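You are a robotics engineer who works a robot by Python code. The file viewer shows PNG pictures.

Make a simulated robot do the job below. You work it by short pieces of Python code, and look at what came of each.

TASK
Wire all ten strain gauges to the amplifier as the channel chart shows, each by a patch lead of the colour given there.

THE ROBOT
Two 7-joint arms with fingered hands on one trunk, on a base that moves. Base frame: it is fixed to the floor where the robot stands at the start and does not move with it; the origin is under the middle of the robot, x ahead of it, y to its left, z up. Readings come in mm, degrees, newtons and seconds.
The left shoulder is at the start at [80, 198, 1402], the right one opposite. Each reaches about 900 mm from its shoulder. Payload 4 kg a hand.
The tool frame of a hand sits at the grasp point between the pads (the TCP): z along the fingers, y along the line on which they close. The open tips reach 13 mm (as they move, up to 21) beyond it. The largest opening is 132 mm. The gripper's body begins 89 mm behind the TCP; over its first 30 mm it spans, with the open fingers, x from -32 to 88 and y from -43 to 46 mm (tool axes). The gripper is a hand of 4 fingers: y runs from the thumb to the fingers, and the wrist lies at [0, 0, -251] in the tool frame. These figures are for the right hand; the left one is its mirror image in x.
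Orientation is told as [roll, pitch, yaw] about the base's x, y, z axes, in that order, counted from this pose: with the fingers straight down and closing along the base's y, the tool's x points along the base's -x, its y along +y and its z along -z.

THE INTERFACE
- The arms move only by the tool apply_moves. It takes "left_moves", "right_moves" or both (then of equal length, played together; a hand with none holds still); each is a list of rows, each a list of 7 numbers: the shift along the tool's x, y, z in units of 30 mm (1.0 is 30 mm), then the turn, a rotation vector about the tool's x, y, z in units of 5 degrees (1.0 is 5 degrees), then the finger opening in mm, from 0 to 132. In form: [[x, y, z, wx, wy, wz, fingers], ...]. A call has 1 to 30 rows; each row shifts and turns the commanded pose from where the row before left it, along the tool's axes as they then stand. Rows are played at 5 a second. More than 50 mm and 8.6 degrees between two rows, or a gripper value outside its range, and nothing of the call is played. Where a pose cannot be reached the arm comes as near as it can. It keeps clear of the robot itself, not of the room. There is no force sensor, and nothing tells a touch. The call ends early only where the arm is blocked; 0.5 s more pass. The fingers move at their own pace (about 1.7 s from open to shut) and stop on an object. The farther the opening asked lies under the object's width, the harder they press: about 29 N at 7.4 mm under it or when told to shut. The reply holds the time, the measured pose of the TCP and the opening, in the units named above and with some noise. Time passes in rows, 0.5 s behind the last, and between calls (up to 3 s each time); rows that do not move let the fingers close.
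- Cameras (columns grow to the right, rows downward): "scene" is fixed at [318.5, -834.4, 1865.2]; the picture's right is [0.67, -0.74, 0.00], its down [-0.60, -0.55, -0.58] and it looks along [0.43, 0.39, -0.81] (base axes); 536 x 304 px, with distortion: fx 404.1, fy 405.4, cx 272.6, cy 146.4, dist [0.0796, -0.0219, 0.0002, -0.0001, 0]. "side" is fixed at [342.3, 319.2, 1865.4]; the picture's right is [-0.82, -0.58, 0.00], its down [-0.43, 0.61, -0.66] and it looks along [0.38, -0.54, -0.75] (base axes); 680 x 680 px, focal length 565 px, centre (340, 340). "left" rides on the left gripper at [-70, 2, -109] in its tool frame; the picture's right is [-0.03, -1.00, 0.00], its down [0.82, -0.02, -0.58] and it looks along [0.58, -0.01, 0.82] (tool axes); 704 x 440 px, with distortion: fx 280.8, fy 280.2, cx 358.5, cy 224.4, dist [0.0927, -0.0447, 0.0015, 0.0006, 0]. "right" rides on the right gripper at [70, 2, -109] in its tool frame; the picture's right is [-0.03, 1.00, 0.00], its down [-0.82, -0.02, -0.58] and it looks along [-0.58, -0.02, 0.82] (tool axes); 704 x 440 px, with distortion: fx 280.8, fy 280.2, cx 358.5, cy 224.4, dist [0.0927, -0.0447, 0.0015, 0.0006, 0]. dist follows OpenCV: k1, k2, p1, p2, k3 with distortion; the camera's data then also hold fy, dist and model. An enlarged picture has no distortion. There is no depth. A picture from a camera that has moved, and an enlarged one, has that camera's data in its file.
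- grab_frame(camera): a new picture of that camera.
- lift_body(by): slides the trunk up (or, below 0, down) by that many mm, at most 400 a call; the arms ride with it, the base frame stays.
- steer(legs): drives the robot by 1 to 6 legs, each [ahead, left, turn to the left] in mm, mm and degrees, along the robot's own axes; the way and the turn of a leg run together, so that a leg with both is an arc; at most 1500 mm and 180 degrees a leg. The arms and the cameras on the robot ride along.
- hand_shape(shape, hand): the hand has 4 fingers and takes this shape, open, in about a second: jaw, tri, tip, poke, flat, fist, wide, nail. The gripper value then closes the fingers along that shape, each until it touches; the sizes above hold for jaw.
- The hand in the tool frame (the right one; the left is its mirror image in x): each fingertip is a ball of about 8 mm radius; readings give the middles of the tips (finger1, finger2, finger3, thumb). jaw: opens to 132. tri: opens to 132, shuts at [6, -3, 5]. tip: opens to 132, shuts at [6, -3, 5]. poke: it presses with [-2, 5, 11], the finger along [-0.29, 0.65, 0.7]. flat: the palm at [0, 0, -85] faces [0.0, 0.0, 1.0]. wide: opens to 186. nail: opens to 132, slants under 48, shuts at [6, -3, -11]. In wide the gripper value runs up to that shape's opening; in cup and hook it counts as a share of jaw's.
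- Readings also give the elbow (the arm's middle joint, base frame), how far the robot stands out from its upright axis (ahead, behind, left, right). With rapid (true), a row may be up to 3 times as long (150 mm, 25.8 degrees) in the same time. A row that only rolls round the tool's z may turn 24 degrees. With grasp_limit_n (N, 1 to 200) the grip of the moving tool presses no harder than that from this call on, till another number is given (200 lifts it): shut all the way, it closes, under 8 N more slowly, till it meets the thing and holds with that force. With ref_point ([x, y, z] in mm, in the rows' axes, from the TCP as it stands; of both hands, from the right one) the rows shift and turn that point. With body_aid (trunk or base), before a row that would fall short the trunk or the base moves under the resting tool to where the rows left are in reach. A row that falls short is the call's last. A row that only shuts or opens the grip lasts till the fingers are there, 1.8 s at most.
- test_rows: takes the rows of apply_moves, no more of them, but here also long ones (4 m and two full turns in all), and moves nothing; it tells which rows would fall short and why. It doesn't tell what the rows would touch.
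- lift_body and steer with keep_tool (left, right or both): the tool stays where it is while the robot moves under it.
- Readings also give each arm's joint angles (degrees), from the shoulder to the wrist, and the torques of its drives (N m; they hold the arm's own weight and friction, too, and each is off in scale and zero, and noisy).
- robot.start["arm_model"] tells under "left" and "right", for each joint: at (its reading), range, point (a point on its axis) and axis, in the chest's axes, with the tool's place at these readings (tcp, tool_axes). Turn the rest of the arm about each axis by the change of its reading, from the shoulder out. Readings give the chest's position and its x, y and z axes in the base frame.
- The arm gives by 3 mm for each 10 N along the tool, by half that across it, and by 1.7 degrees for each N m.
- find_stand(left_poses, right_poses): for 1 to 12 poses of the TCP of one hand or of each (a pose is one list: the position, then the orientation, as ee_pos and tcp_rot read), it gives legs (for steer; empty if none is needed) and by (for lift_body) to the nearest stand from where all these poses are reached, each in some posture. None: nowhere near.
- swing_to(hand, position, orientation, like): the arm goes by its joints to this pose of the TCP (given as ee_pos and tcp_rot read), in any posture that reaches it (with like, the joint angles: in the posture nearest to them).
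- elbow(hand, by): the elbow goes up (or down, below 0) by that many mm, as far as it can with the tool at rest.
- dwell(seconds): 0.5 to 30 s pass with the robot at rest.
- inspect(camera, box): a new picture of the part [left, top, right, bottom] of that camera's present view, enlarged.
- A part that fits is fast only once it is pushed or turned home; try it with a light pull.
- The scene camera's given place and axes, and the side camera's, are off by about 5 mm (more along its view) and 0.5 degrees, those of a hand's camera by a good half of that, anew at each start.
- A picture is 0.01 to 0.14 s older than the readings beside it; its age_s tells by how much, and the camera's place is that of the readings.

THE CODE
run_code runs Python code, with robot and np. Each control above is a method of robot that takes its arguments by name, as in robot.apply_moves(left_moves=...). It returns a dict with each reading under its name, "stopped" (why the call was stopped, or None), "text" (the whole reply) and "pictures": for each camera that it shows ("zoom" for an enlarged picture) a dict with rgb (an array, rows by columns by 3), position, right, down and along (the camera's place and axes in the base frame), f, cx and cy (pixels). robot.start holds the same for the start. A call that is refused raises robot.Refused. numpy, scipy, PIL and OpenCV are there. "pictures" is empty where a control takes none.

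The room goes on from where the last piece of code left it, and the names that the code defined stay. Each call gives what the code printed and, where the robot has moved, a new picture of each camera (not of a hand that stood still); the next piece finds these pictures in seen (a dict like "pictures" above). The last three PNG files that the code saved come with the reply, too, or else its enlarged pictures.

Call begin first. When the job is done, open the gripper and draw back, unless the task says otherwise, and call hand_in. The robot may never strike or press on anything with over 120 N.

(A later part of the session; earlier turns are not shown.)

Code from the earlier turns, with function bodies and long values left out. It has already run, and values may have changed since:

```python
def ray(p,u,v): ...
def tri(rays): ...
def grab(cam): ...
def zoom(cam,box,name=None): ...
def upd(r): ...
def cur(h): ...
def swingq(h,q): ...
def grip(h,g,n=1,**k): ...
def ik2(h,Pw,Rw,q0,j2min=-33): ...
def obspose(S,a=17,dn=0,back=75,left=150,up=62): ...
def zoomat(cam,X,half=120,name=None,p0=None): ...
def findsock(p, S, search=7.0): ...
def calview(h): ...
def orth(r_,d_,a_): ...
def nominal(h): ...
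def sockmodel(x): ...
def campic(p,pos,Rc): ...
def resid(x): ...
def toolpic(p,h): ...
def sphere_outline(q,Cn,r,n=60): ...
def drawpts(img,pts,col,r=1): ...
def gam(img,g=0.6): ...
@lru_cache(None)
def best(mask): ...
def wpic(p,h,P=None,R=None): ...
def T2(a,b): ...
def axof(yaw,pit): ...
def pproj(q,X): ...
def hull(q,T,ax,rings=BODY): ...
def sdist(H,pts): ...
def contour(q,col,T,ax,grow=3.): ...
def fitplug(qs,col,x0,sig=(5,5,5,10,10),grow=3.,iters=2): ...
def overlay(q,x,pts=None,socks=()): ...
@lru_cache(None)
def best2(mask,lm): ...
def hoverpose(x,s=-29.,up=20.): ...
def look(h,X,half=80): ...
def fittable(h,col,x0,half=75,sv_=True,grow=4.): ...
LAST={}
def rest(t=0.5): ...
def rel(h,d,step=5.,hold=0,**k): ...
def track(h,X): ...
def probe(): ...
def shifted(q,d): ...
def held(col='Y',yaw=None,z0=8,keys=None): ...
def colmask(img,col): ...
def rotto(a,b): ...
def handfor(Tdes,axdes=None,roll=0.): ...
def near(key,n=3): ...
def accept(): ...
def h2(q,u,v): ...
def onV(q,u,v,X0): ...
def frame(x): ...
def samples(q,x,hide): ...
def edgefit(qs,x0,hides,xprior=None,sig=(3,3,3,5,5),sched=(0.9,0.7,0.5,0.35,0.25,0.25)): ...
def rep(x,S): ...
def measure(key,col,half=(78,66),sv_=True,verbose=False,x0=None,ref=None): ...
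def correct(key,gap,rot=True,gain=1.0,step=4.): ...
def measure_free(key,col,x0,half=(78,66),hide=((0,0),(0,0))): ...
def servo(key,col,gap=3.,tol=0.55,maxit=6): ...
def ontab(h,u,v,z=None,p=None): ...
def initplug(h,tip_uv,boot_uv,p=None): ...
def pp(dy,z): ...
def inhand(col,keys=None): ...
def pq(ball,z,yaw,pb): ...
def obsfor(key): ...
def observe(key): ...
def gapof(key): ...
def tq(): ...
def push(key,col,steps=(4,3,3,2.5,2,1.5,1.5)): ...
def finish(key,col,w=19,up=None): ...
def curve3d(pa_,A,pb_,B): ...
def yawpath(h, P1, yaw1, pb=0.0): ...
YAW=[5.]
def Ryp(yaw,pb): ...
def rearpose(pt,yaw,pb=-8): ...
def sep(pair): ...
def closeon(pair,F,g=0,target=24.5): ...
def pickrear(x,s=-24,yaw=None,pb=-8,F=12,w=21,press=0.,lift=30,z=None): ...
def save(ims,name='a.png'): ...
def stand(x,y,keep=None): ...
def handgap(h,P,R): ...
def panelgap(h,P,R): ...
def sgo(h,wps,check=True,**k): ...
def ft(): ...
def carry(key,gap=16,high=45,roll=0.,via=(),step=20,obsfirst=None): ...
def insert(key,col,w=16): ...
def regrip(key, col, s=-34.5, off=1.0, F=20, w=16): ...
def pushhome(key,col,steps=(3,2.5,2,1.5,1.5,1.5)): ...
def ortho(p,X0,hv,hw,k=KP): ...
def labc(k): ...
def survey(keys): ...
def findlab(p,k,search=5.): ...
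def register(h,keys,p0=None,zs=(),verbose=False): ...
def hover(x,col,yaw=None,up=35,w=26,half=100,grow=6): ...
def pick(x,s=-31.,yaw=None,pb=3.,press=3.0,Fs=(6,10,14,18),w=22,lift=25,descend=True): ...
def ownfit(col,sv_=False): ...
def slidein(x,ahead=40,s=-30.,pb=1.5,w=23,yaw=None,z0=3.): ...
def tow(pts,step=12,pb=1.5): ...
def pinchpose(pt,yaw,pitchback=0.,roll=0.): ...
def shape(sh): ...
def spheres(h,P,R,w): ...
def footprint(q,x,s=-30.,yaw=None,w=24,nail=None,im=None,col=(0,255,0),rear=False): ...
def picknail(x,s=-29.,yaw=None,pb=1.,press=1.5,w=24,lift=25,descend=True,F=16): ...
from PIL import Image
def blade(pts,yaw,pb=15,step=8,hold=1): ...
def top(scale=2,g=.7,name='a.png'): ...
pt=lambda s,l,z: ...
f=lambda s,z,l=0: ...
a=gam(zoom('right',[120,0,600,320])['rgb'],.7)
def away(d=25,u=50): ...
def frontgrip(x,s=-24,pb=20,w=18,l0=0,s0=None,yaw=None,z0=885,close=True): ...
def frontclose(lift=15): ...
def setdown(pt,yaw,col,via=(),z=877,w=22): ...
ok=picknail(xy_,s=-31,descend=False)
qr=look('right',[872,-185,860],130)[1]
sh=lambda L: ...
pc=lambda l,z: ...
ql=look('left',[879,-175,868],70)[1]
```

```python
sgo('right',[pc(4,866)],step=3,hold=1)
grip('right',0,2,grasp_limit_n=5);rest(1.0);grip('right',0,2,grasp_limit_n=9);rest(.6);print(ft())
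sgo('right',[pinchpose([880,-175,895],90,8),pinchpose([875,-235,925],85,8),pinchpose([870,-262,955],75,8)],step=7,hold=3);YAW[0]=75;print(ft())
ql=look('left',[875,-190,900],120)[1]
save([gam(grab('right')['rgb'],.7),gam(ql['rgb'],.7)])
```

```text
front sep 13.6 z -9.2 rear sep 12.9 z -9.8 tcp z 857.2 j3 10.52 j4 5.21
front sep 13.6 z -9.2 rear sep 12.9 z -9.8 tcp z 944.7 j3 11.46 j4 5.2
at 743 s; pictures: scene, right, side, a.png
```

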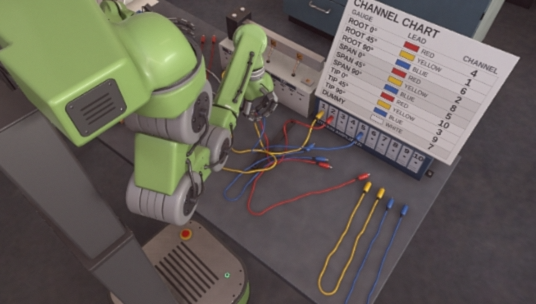

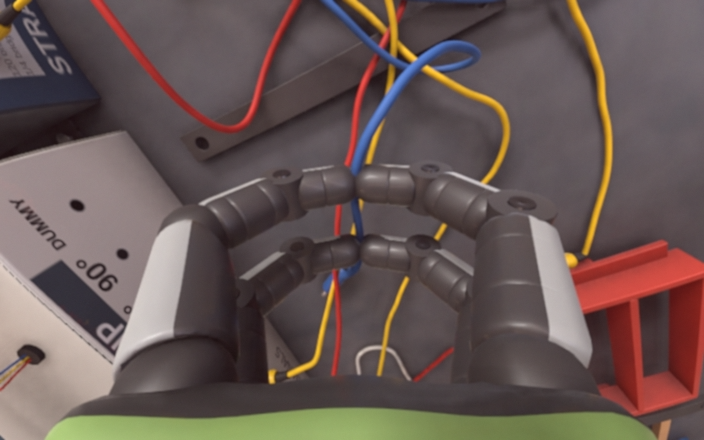

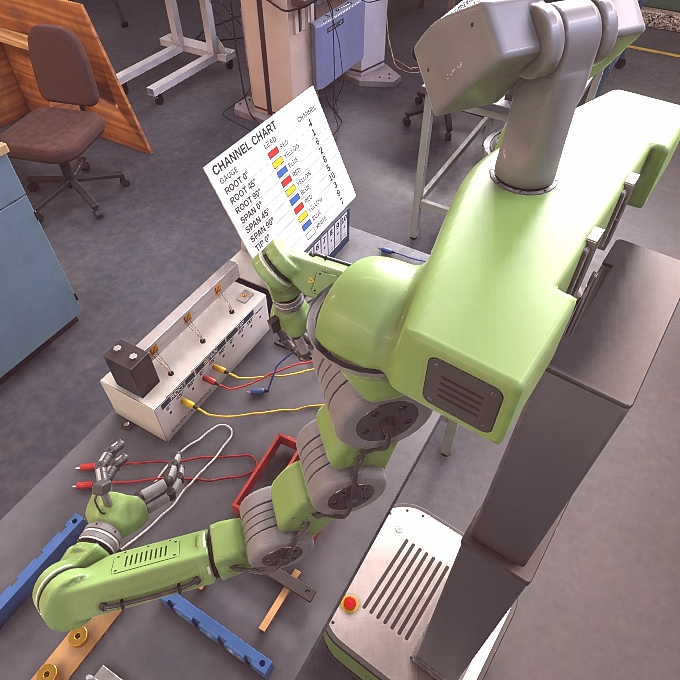

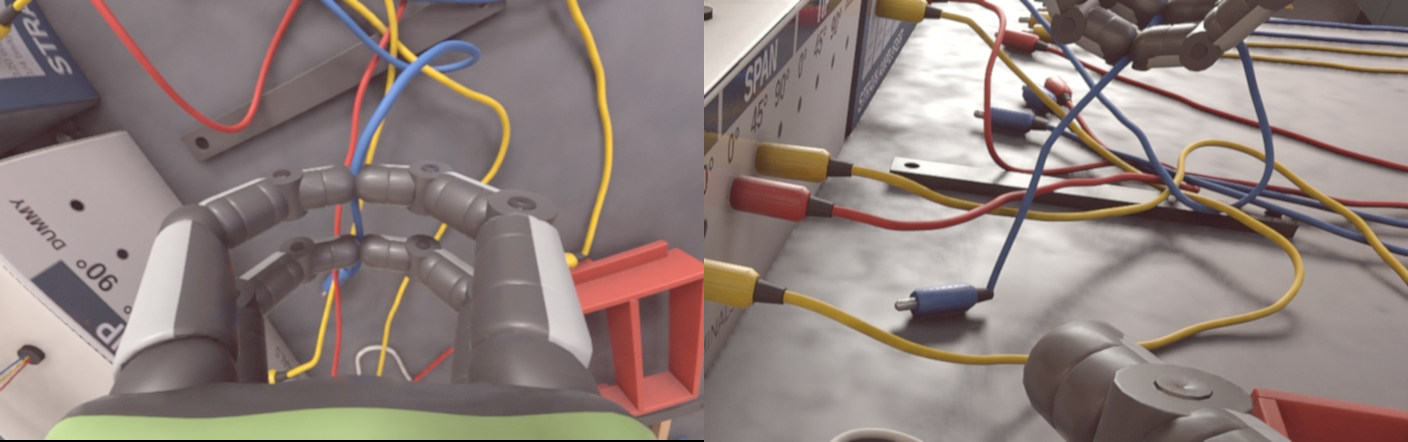

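```python
sgo('right',[pinchpose([858,-250,1000],72,8),pinchpose([858,-245,1060],65,8)],step=8,hold=3);print(ft())
a=gam(look('left',[885,-200,960],170)[1]['rgb'],.7)
sgo('right',[pinchpose([915,-258,1060],40,8)],step=8,hold=6);YAW[0]=40;print(ft())
ql=look('left',[945,-235,960],150)[1];qr=look('right',[945,-235,940],150)[1]
save([a,gam(ql['rgb'],.7)]);save([gam(qr['rgb'],.7)],'b.png')
```

```text
Traceback (most recent call last):
  File "code140", line 1, in <module>
    sgo('right',[pinchpose([858,-250,1000],72,8),pinchpose([858,-245,1060],65,8)],step=8,hold=3);print(ft())
    ~~~^^^^^^^^^^^^^^^^^^^^^^^^^^^^^^^^^^^^^^^^^^^^^^^^^^^^^^^^^^^^^^^^^^^^^^^^^^^^^^^^^^^^^^^^^
  File "code71", line 33, in sgo
    if not t.startswith('every row'): raise RuntimeError(t[:700])
                                      ^^^^^^^^^^^^^^^^^^^^^^^^^^^
RuntimeError: right hand would fall short: row 10, 11, 12, 13, 14, 15 (row 10: joint 3, 6 at its end (1 is at the shoulder); short by 6.0 mm and 1.0 degrees; the last pose is in reach with the trunk moved by 50.0 mm; with body_aid the robot looks for a place from which the rows are in reach)
right fingertips at the last pose, as now bent (base frame): [[835.0, -275.0, 1065.0], [849.0, -242.0, 1059.0], [862.0, -248.0, 1059.0], [847.0, -280.0, 1065.0]]
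at 743 s; pictures: scene, side
```

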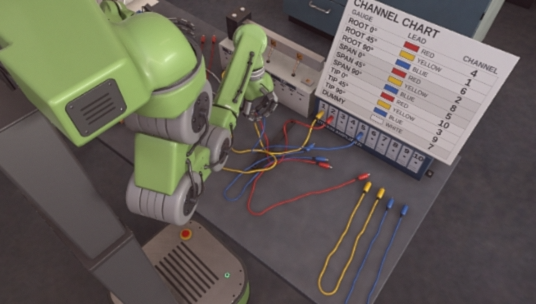

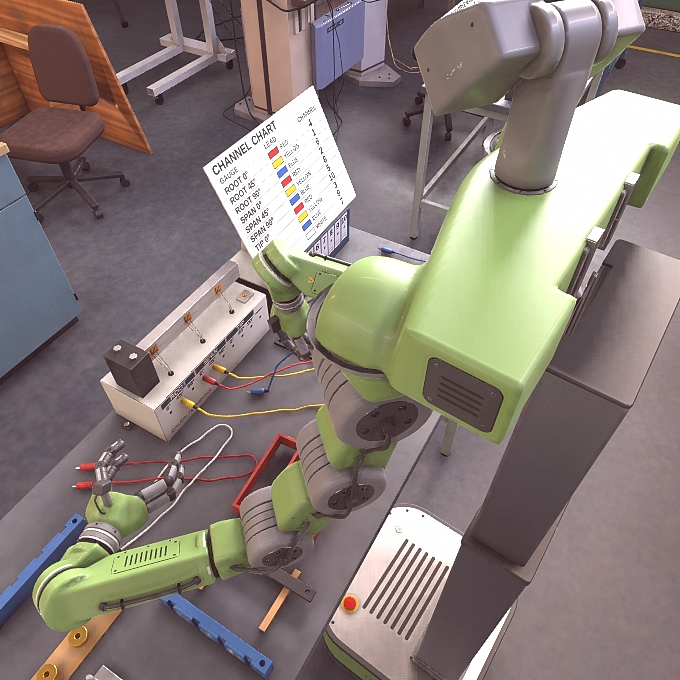

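```python
sgo('right',[pinchpose([860,-250,1000],70,0),pinchpose([862,-245,1055],60,-8)],step=8,hold=3);print(ft())
a=gam(look('left',[885,-200,960],170)[1]['rgb'],.7)
sgo('right',[pinchpose([915,-262,1055],40,-5)],step=8,hold=6);YAW[0]=40;print(ft())
ql=look('left',[945,-235,960],150)[1];qr=look('right',[945,-235,940],150)[1]
save([a,gam(ql['rgb'],.7)]);save([gam(qr['rgb'],.7)],'b.png')
```

```text
front sep 13.6 z -9.2 rear sep 12.9 z -9.8 tcp z 1043.1 j3 11.03 j4 4.75
front sep 13.6 z -9.2 rear sep 12.9 z -9.8 tcp z 1042.7 j3 11.3 j4 4.59
at 751 s; pictures: scene, right, side, a.png, b.png
```

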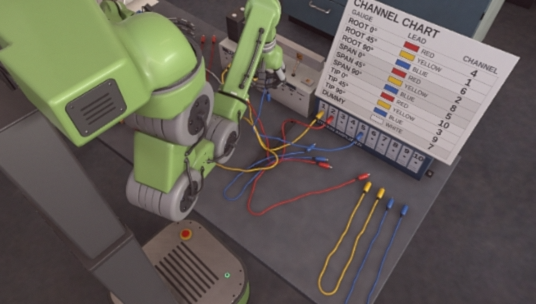

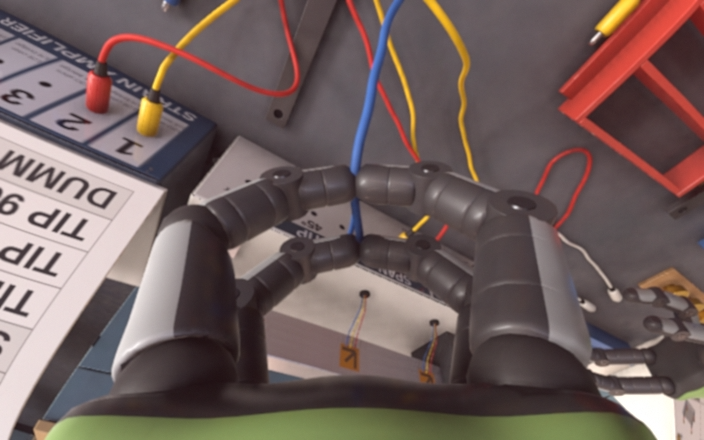

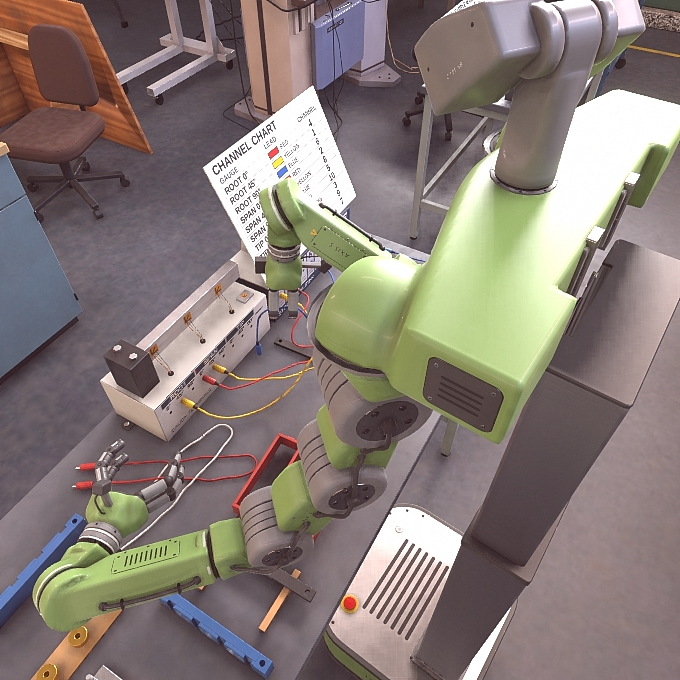

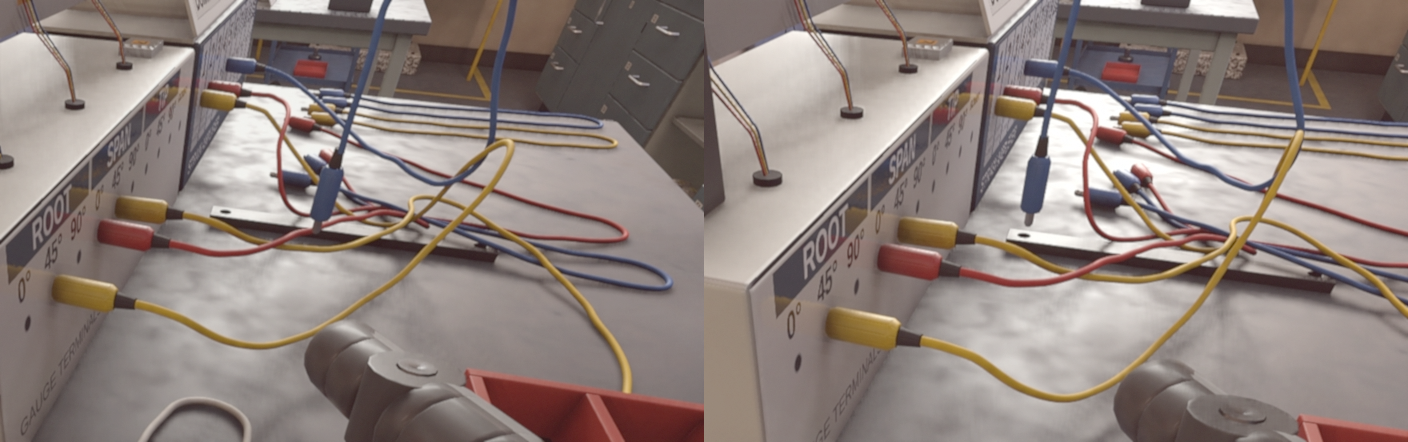

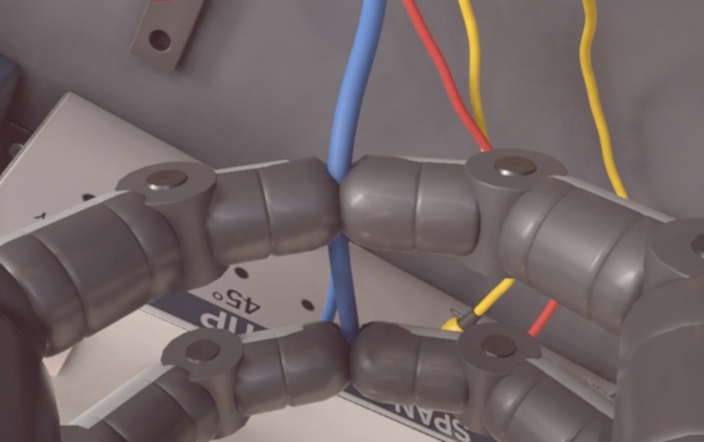

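```python
T=tri([ray(ql,1029-704,225),ray(seen['side'],259,356)]);print(T)
T=T[0];P,R=cur('right');pin=P+R@[-18,0,-11];print(pin)
tgt=np.array([968.,-222,849]);d=tgt-T
p1=pin+d*[1,1,0];p2=pin+d
print(p1,p2)
back=-axof(40,0);L=165
wp=[pinchpose(p1,40,-5),pinchpose(p2,40,0)]
for r_,z_ in((85,975),(115,950),(140,918)):
    wp.append(pinchpose([*(tgt+r_*back)[:2],z_],40,5))
sgo('right',wp,step=7,hold=3);print(ft())
ql=look('left',[915,-265,880],110)[1]
save([gam(grab('right')['rgb'],.7),gam(ql['rgb'],.7)])
```

```text
(array([ 953.29, -238.06,  898.7 ]), [2.606488895434495, 2.606488895434695])
[ 915.13 -261.51 1055.32]
[ 929.85 -245.45 1055.32] [ 929.85 -245.45 1005.61]
front sep 14.5 z -9.7 rear sep 12.9 z -9.8 tcp z 907.4 j3 10.16 j4 5.01
at 759 s; pictures: scene, right, side, a.png
```

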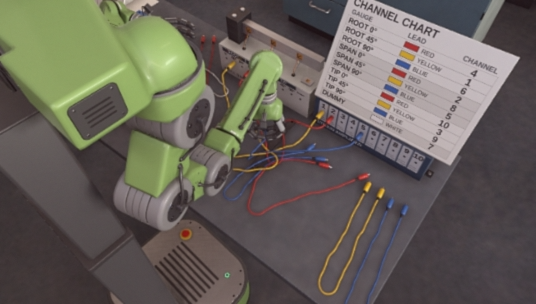

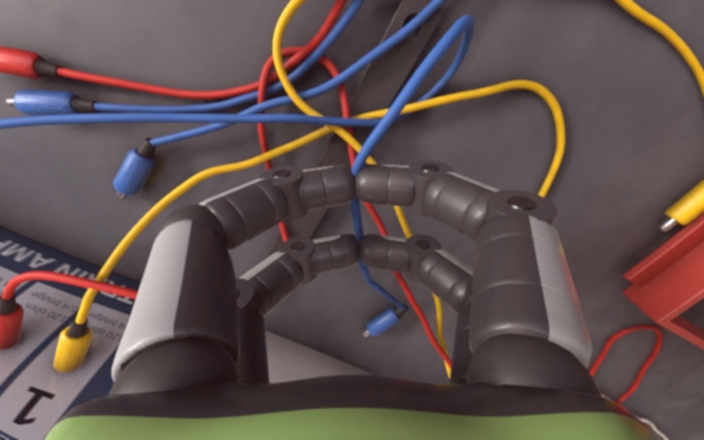

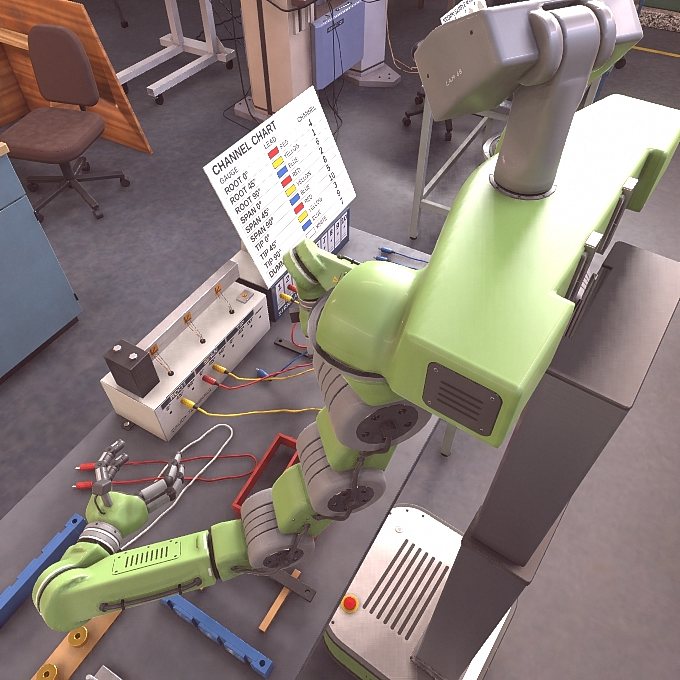

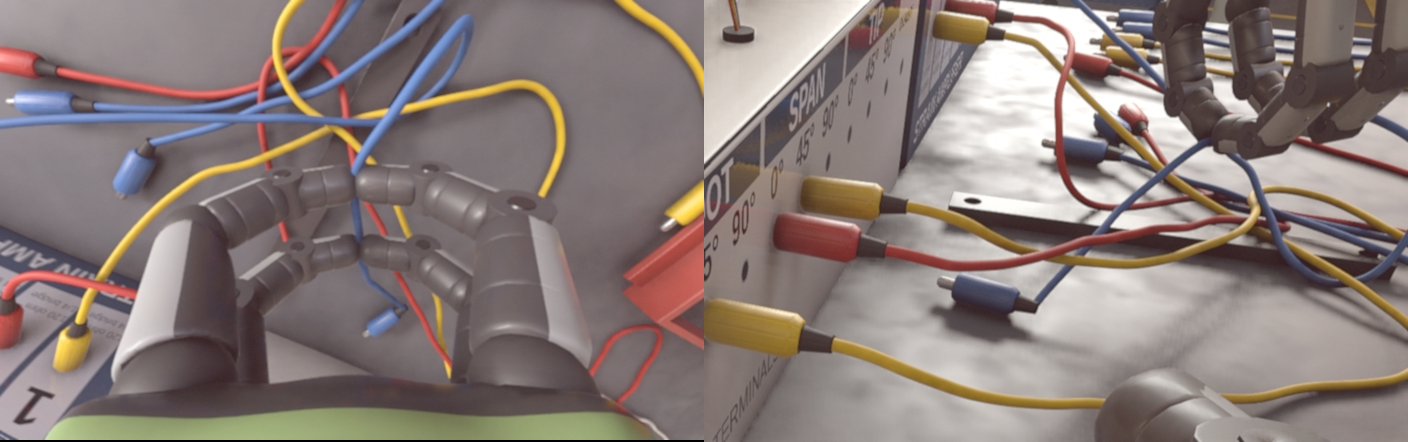

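```python
sgo('right',[pinchpose([875,-335,912],50,5),pinchpose([885,-352,898],55,5)],step=5,hold=3);YAW[0]=55;print(ft())
ql=look('left',[915,-275,880],100)[1]
save([gam(grab('right')['rgb'],.7),gam(ql['rgb'],.7)])
```

```text
front sep 14.5 z -9.7 rear sep 12.9 z -9.8 tcp z 890.4 j3 10.79 j4 5.39
at 762 s; pictures: scene, right, side, a.png
```

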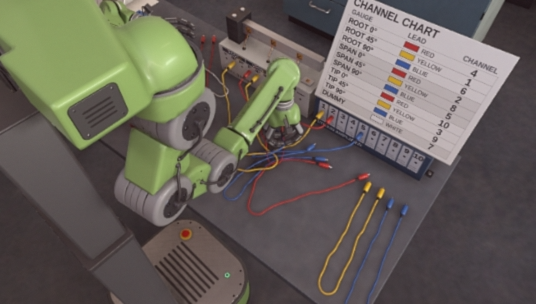

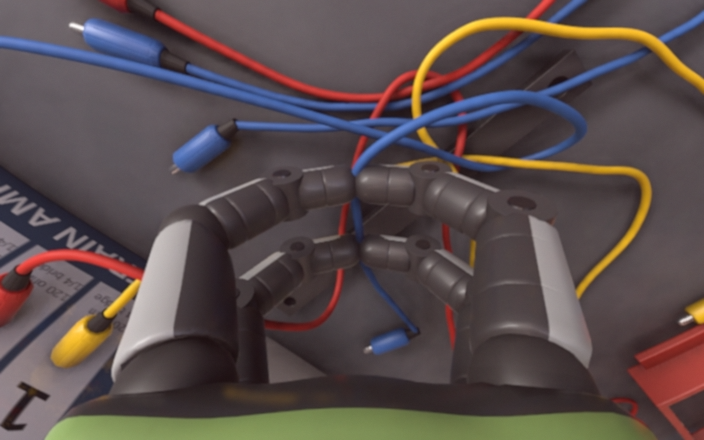

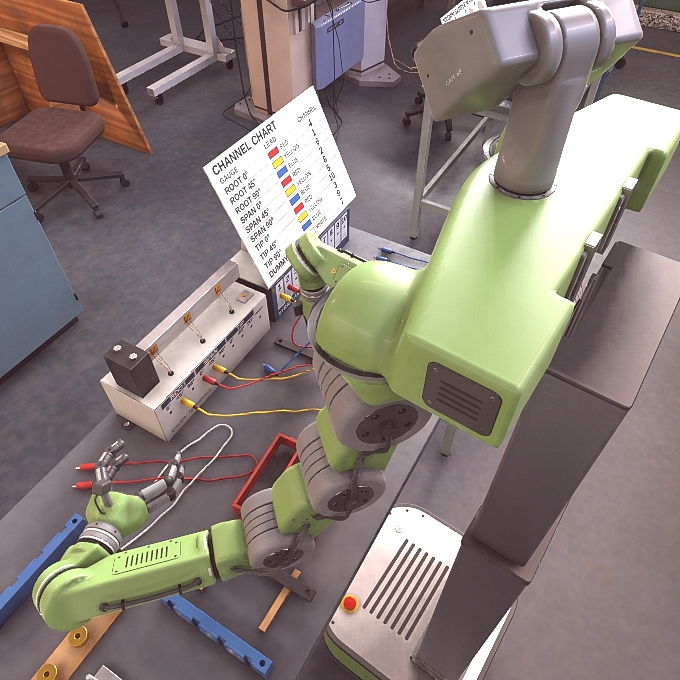

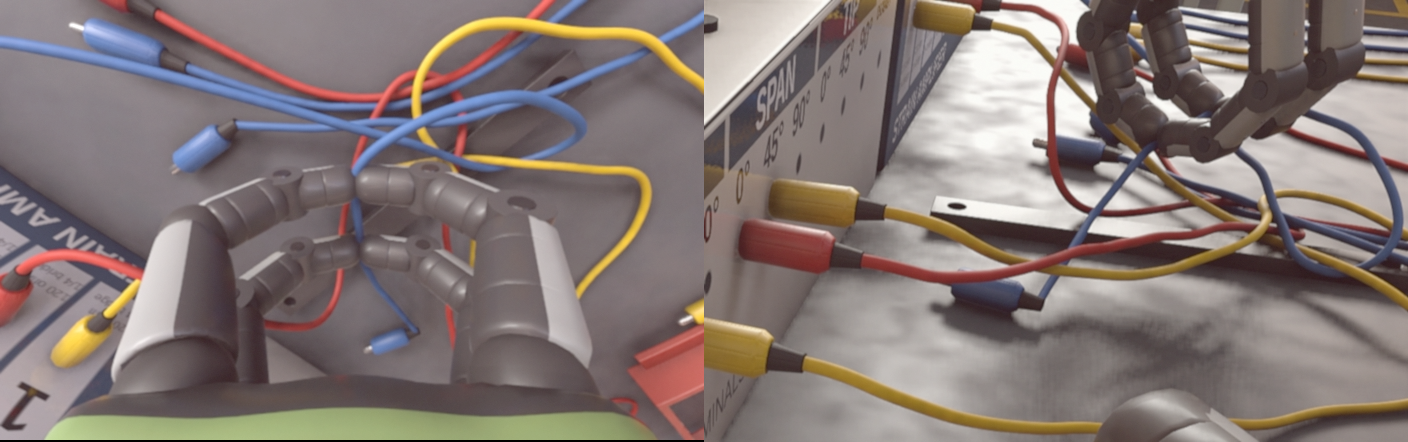

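```python
grip('right',44,2,grasp_limit_n=200);rest(1)
a=gam(grab('right')['rgb'],.7)
rel('right',[0,0,45],step=6,hold=2)
save([a,gam(grab('right')['rgb'],.7)])
```

```text
at 766 s; pictures: scene, right, side, a.png
```

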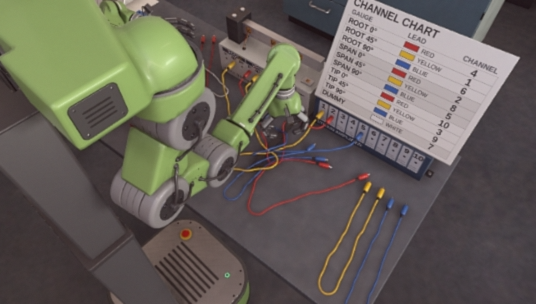

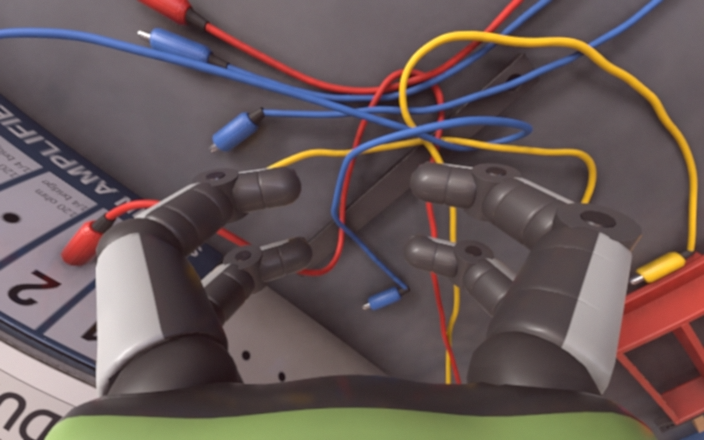

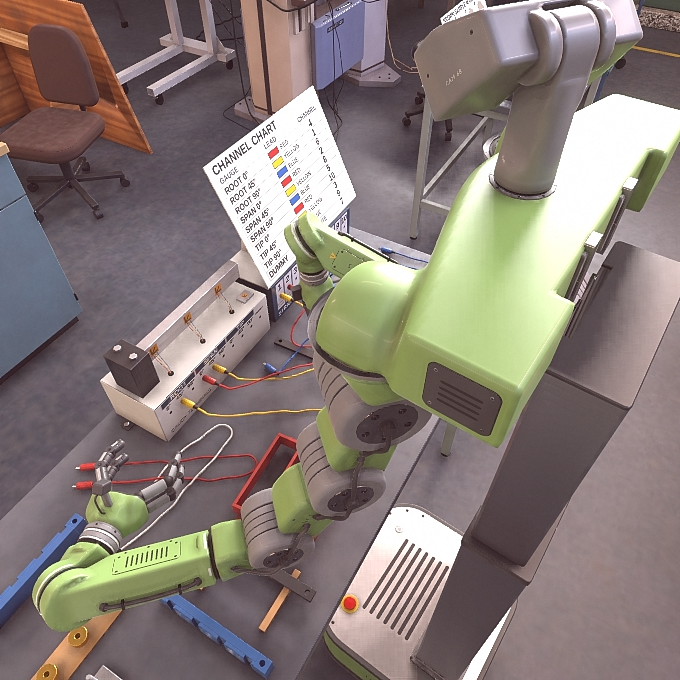

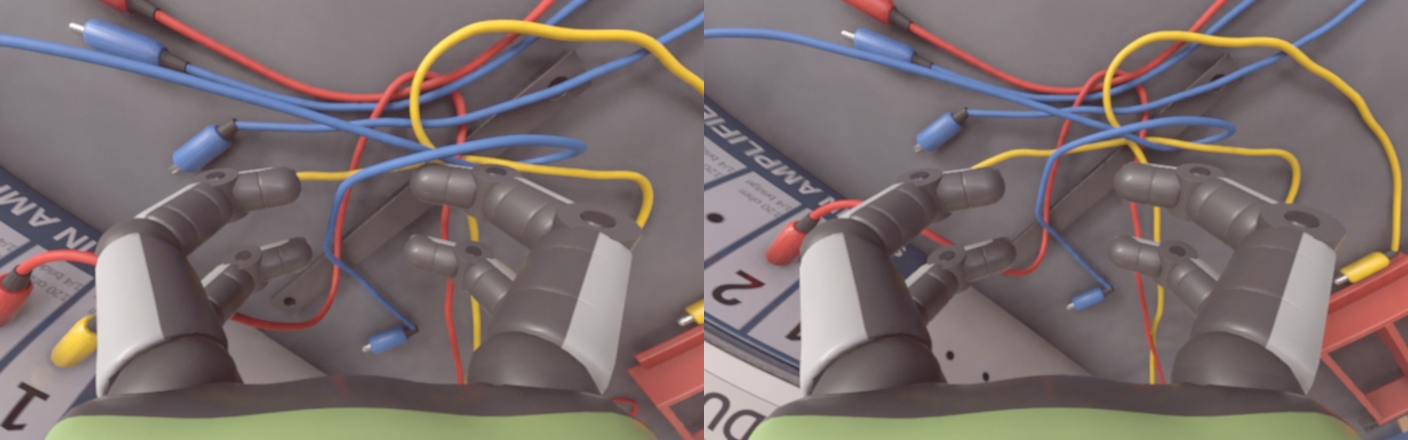

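```python
q=wpic(seen['right'],'right');x0=initplug('right',(363,308),(407,288),q);print(x0)
xb=hover(x0,'B',up=75,w=40,grow=7)
z_=look('right',xb[:3]-40*axof(xb[3],0),130)[1]
save([footprint(z_,xb,-31,w=20),LAST['tab']])
```

```text
[ 959.89 -248.22  855.2    -4.17    0.  ]
table fit [ 957.95 -248.37  855.2    -5.94    0.  ] [59.]
at 769 s; pictures: scene, right, side, a.png
```

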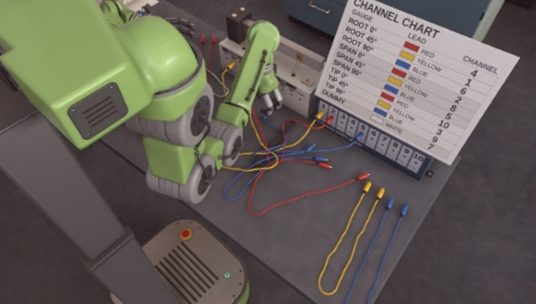

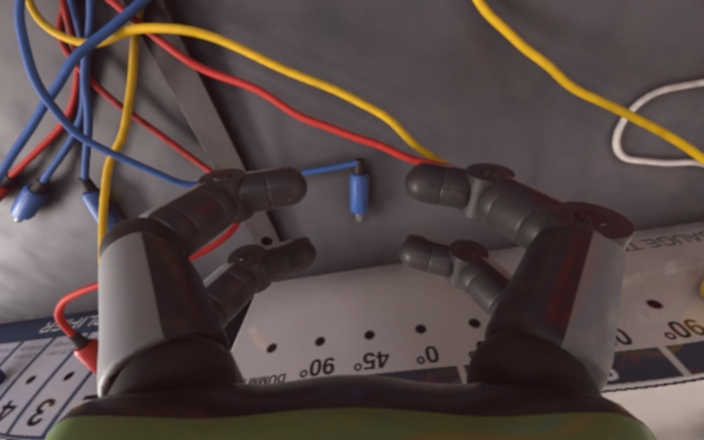

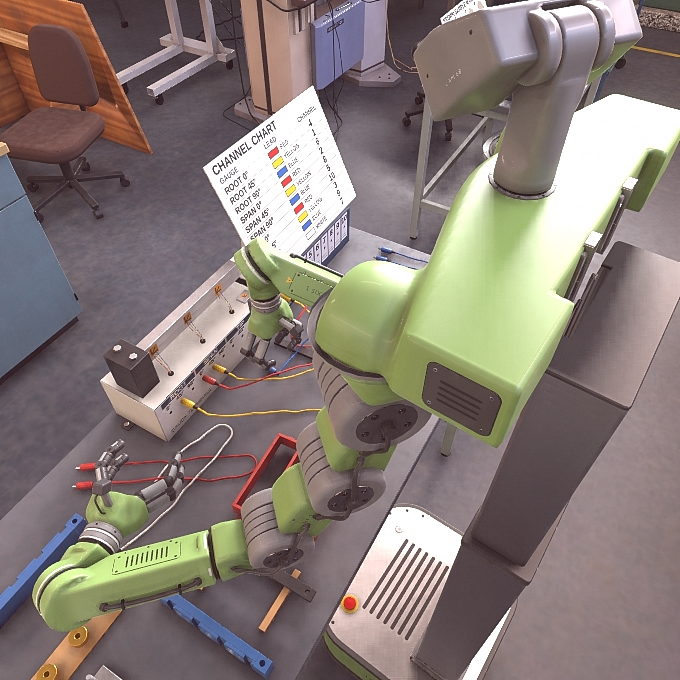

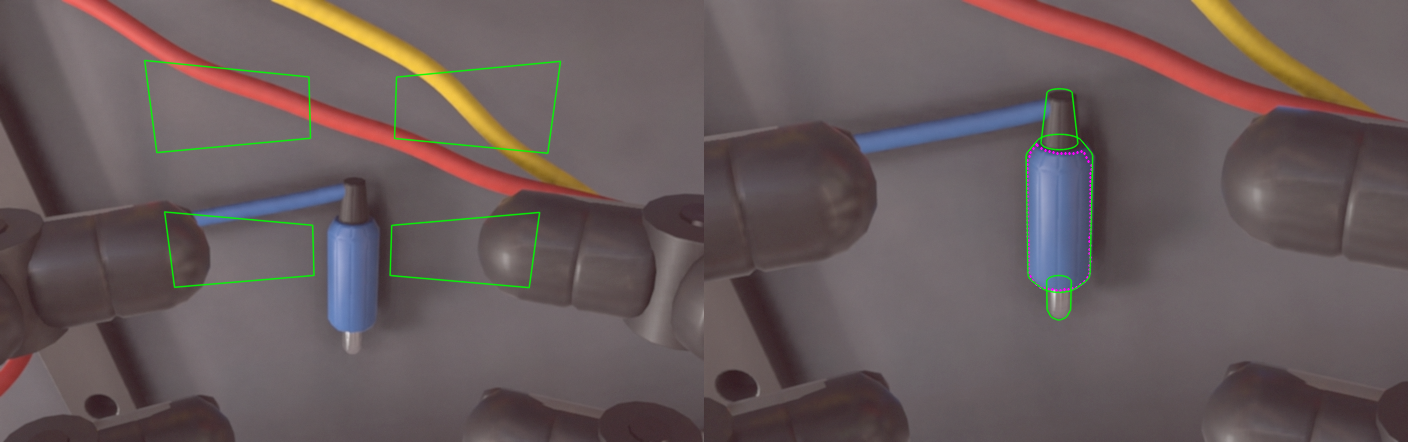

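```python
ok=frontgrip(xb,s=-24,pb=19,s0=-16);print(ok)
if ok:
    a=np.array(Image.open('a.png'));Image.fromarray(a).save('b.png')
    xb=setdown([933,-215],70,'B',via=[(935,-238,877,25),(934,-225,877,55)])
```

```text
Traceback (most recent call last):
  File "code146", line 1, in <module>
    ok=frontgrip(xb,s=-24,pb=19,s0=-16);print(ok)
  File "code131", line 6, in frontgrip
    sgo('right',[f(s0,873,l0),f(s0,871,0),f(s0,863,0),f(s,862.5,0)],step=4,hold=1);print(ft())
    ~~~^^^^^^^^^^^^^^^^^^^^^^^^^^^^^^^^^^^^^^^^^^^^^^^^^^^^^^^^^^^^^^^^^^^^^^^^^^^
  File "code71", line 30, in sgo
    if panelgap(h,Pt,Rt)<min(2,p0-1): raise RuntimeError(f'panel too near at {Pt}: {panelgap(h,Pt,Rt):.0f}')
                                      ^^^^^^^^^^^^^^^^^^^^^^^^^^^^^^^^^^^^^^^^^^^^^^^^^^^^^^^^^^^^^^^^^^^^^^
RuntimeError: panel too near at [ 921.54 -244.58  868.46]: 1
at 771 s; pictures: scene, right, side
```

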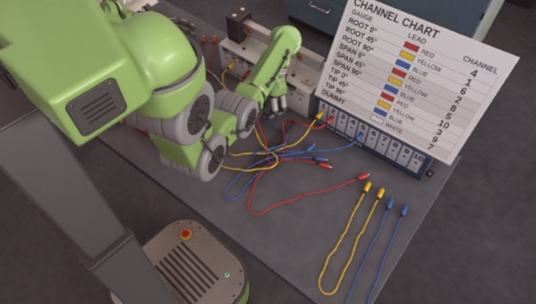

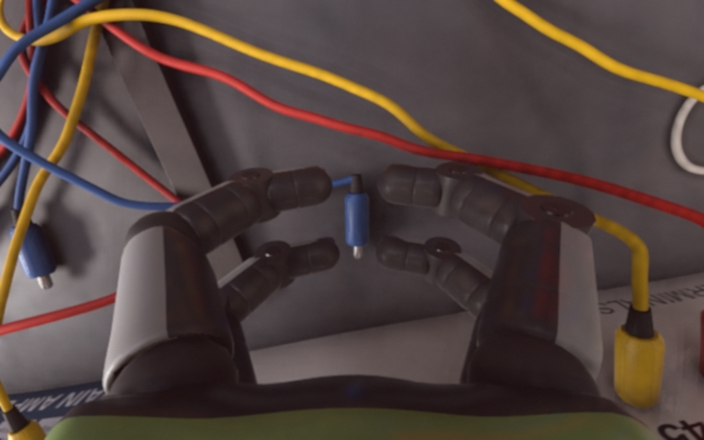

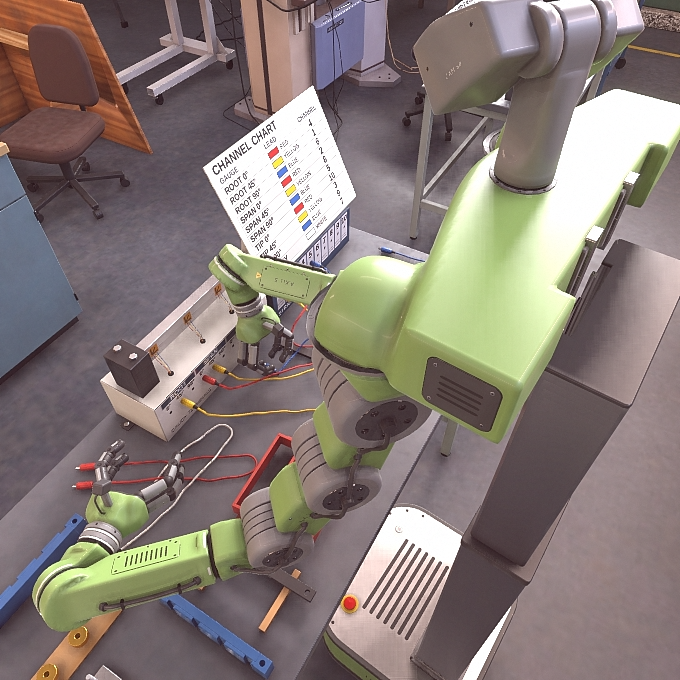

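```python
ok=frontgrip(xb,s=-25,pb=16,z0=878);print(ok)
```

```text
front sep 33.4 z -10.8 rear sep 33.1 z -11.1 tcp z 857.2 j3 11.35 j4 5.05
front sep 23.1 z -11.7 rear sep 9.4 z -9.4 tcp z 866.5 j3 10.88 j4 4.92
True
at 781 s; pictures: scene, right, side, a.png
```

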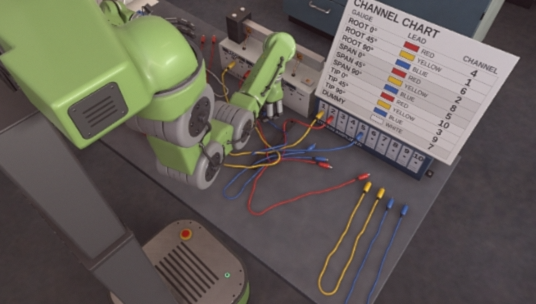

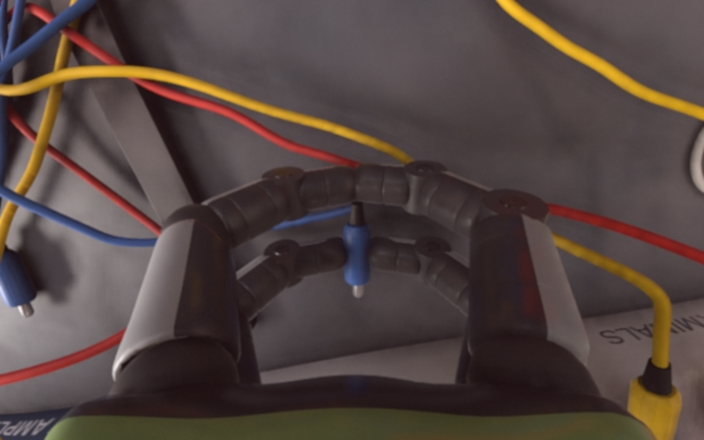

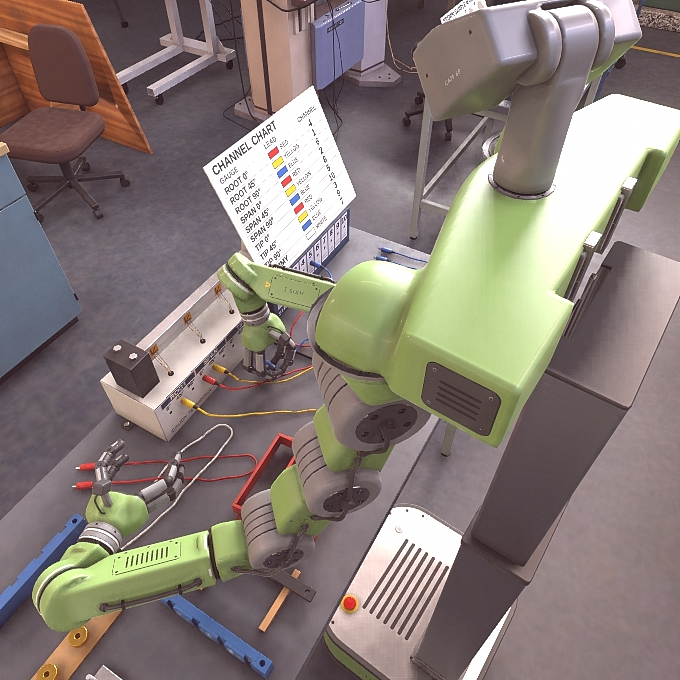

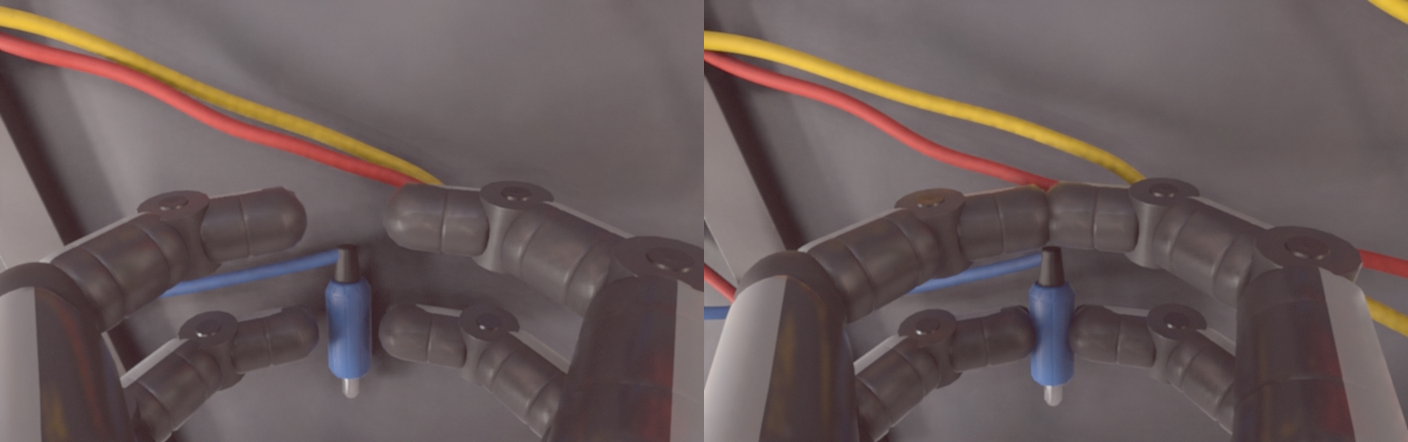

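```python
xb=setdown([934,-212],78,'B',via=[(934,-238,877,25),(932,-226,877,55)])
```

```text
front sep 23.1 z -11.7 rear sep 9.4 z -9.4 tcp z 873.0 j3 11.67 j4 5.14
table fit [ 932.75 -186.83  855.2    89.28    0.  ] [62.]
table fit [ 933.55 -186.68  855.2    90.25    0.  ] [40.]
at 789 s; pictures: scene, right, side, a.png
```

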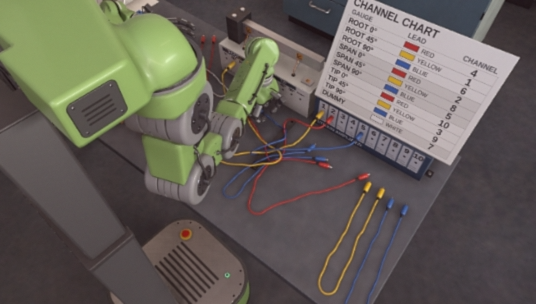

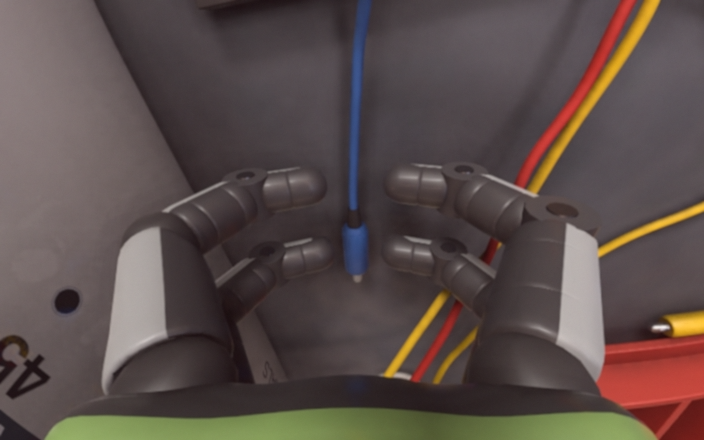

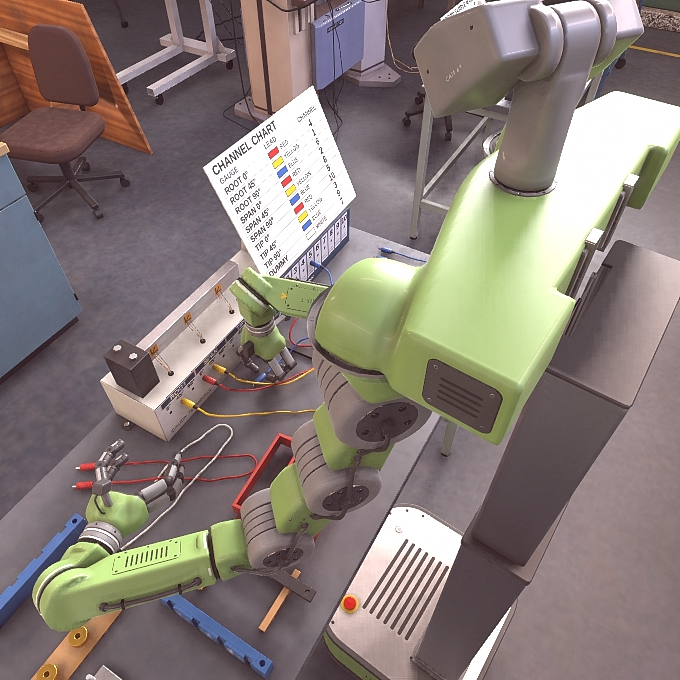

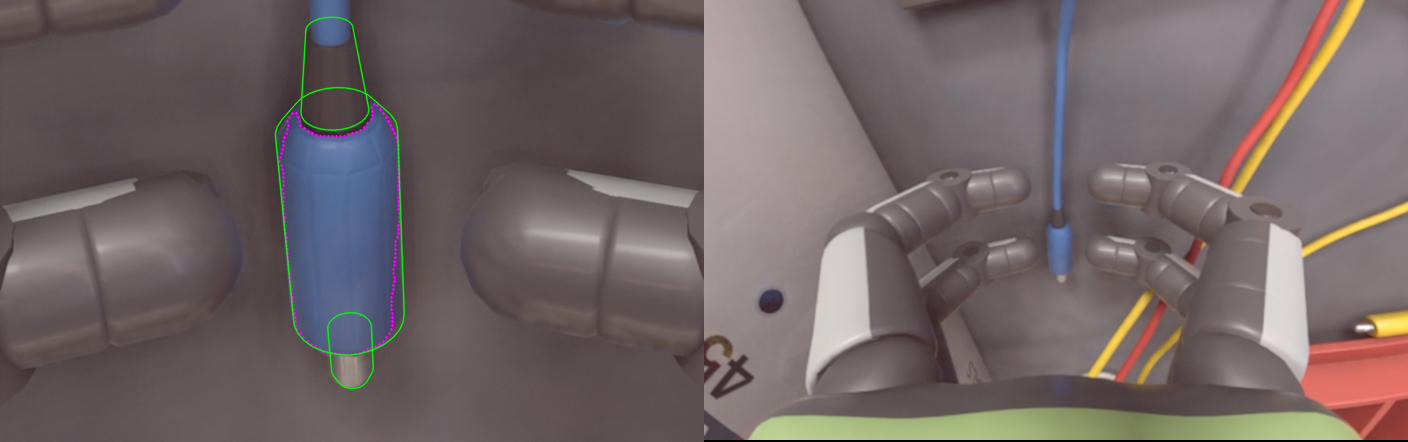

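```python
ok=picknail(xb,s=-31,descend=False);print(ok)
if ok:
    sgo('right',[pinchpose([915,-225,905],80,1),pinchpose([905,-205,935],50,1)],step=12,hold=0)
    carry('G6',roll=22,high=22,obsfirst=False)
    x=measure('G6','B')
```

```text
down front sep 37.2 z -11.8 rear sep 37.8 z -10.9 tcp z 848.3 j3 11.28 j4 5.0
5N front sep 25.8 z -11.1 rear sep 14.4 z -9.8 tcp z 848.2 j3 11.28 j4 5.33
9N front sep 24.2 z -10.8 rear sep 14.3 z -9.6 tcp z 848.2 j3 11.15 j4 5.1
up front sep 24.2 z -10.8 rear sep 14.3 z -9.6 tcp z 873.2 j3 11.34 j4 4.89
firm front sep 23.9 z -11.1 rear sep 13.6 z -10.8 tcp z 873.1 j3 11.56 j4 5.26
True
left [897.3, -43.8, 974.9] [-0.8, -82.0, -69.0] w 91.1 q [36.8, -3.1, 7.3, 87.4, 132.8, -135.4, 50.0] el [561.6, 8.1, 1036.2]
base [452.3, -210.6, -0.1] chest [454.9, -211.0, 1369.1] t 804.8
front sep 23.9 z -11.1 rear sep 12.5 z -10.5 tcp z 912.3 j3 11.07 j4 5.52
G6 gap 14.95 left -2.07 up 1.50 yaw 1.39 pitch 0.88 [[41, 6, 19], [24, 13, 26]] tip/tool [-49.5   0.9  -9. ] socks G6 7 / g5G6g6G7g7 8
at 806 s; pictures: scene, right, left, side, a.png
```

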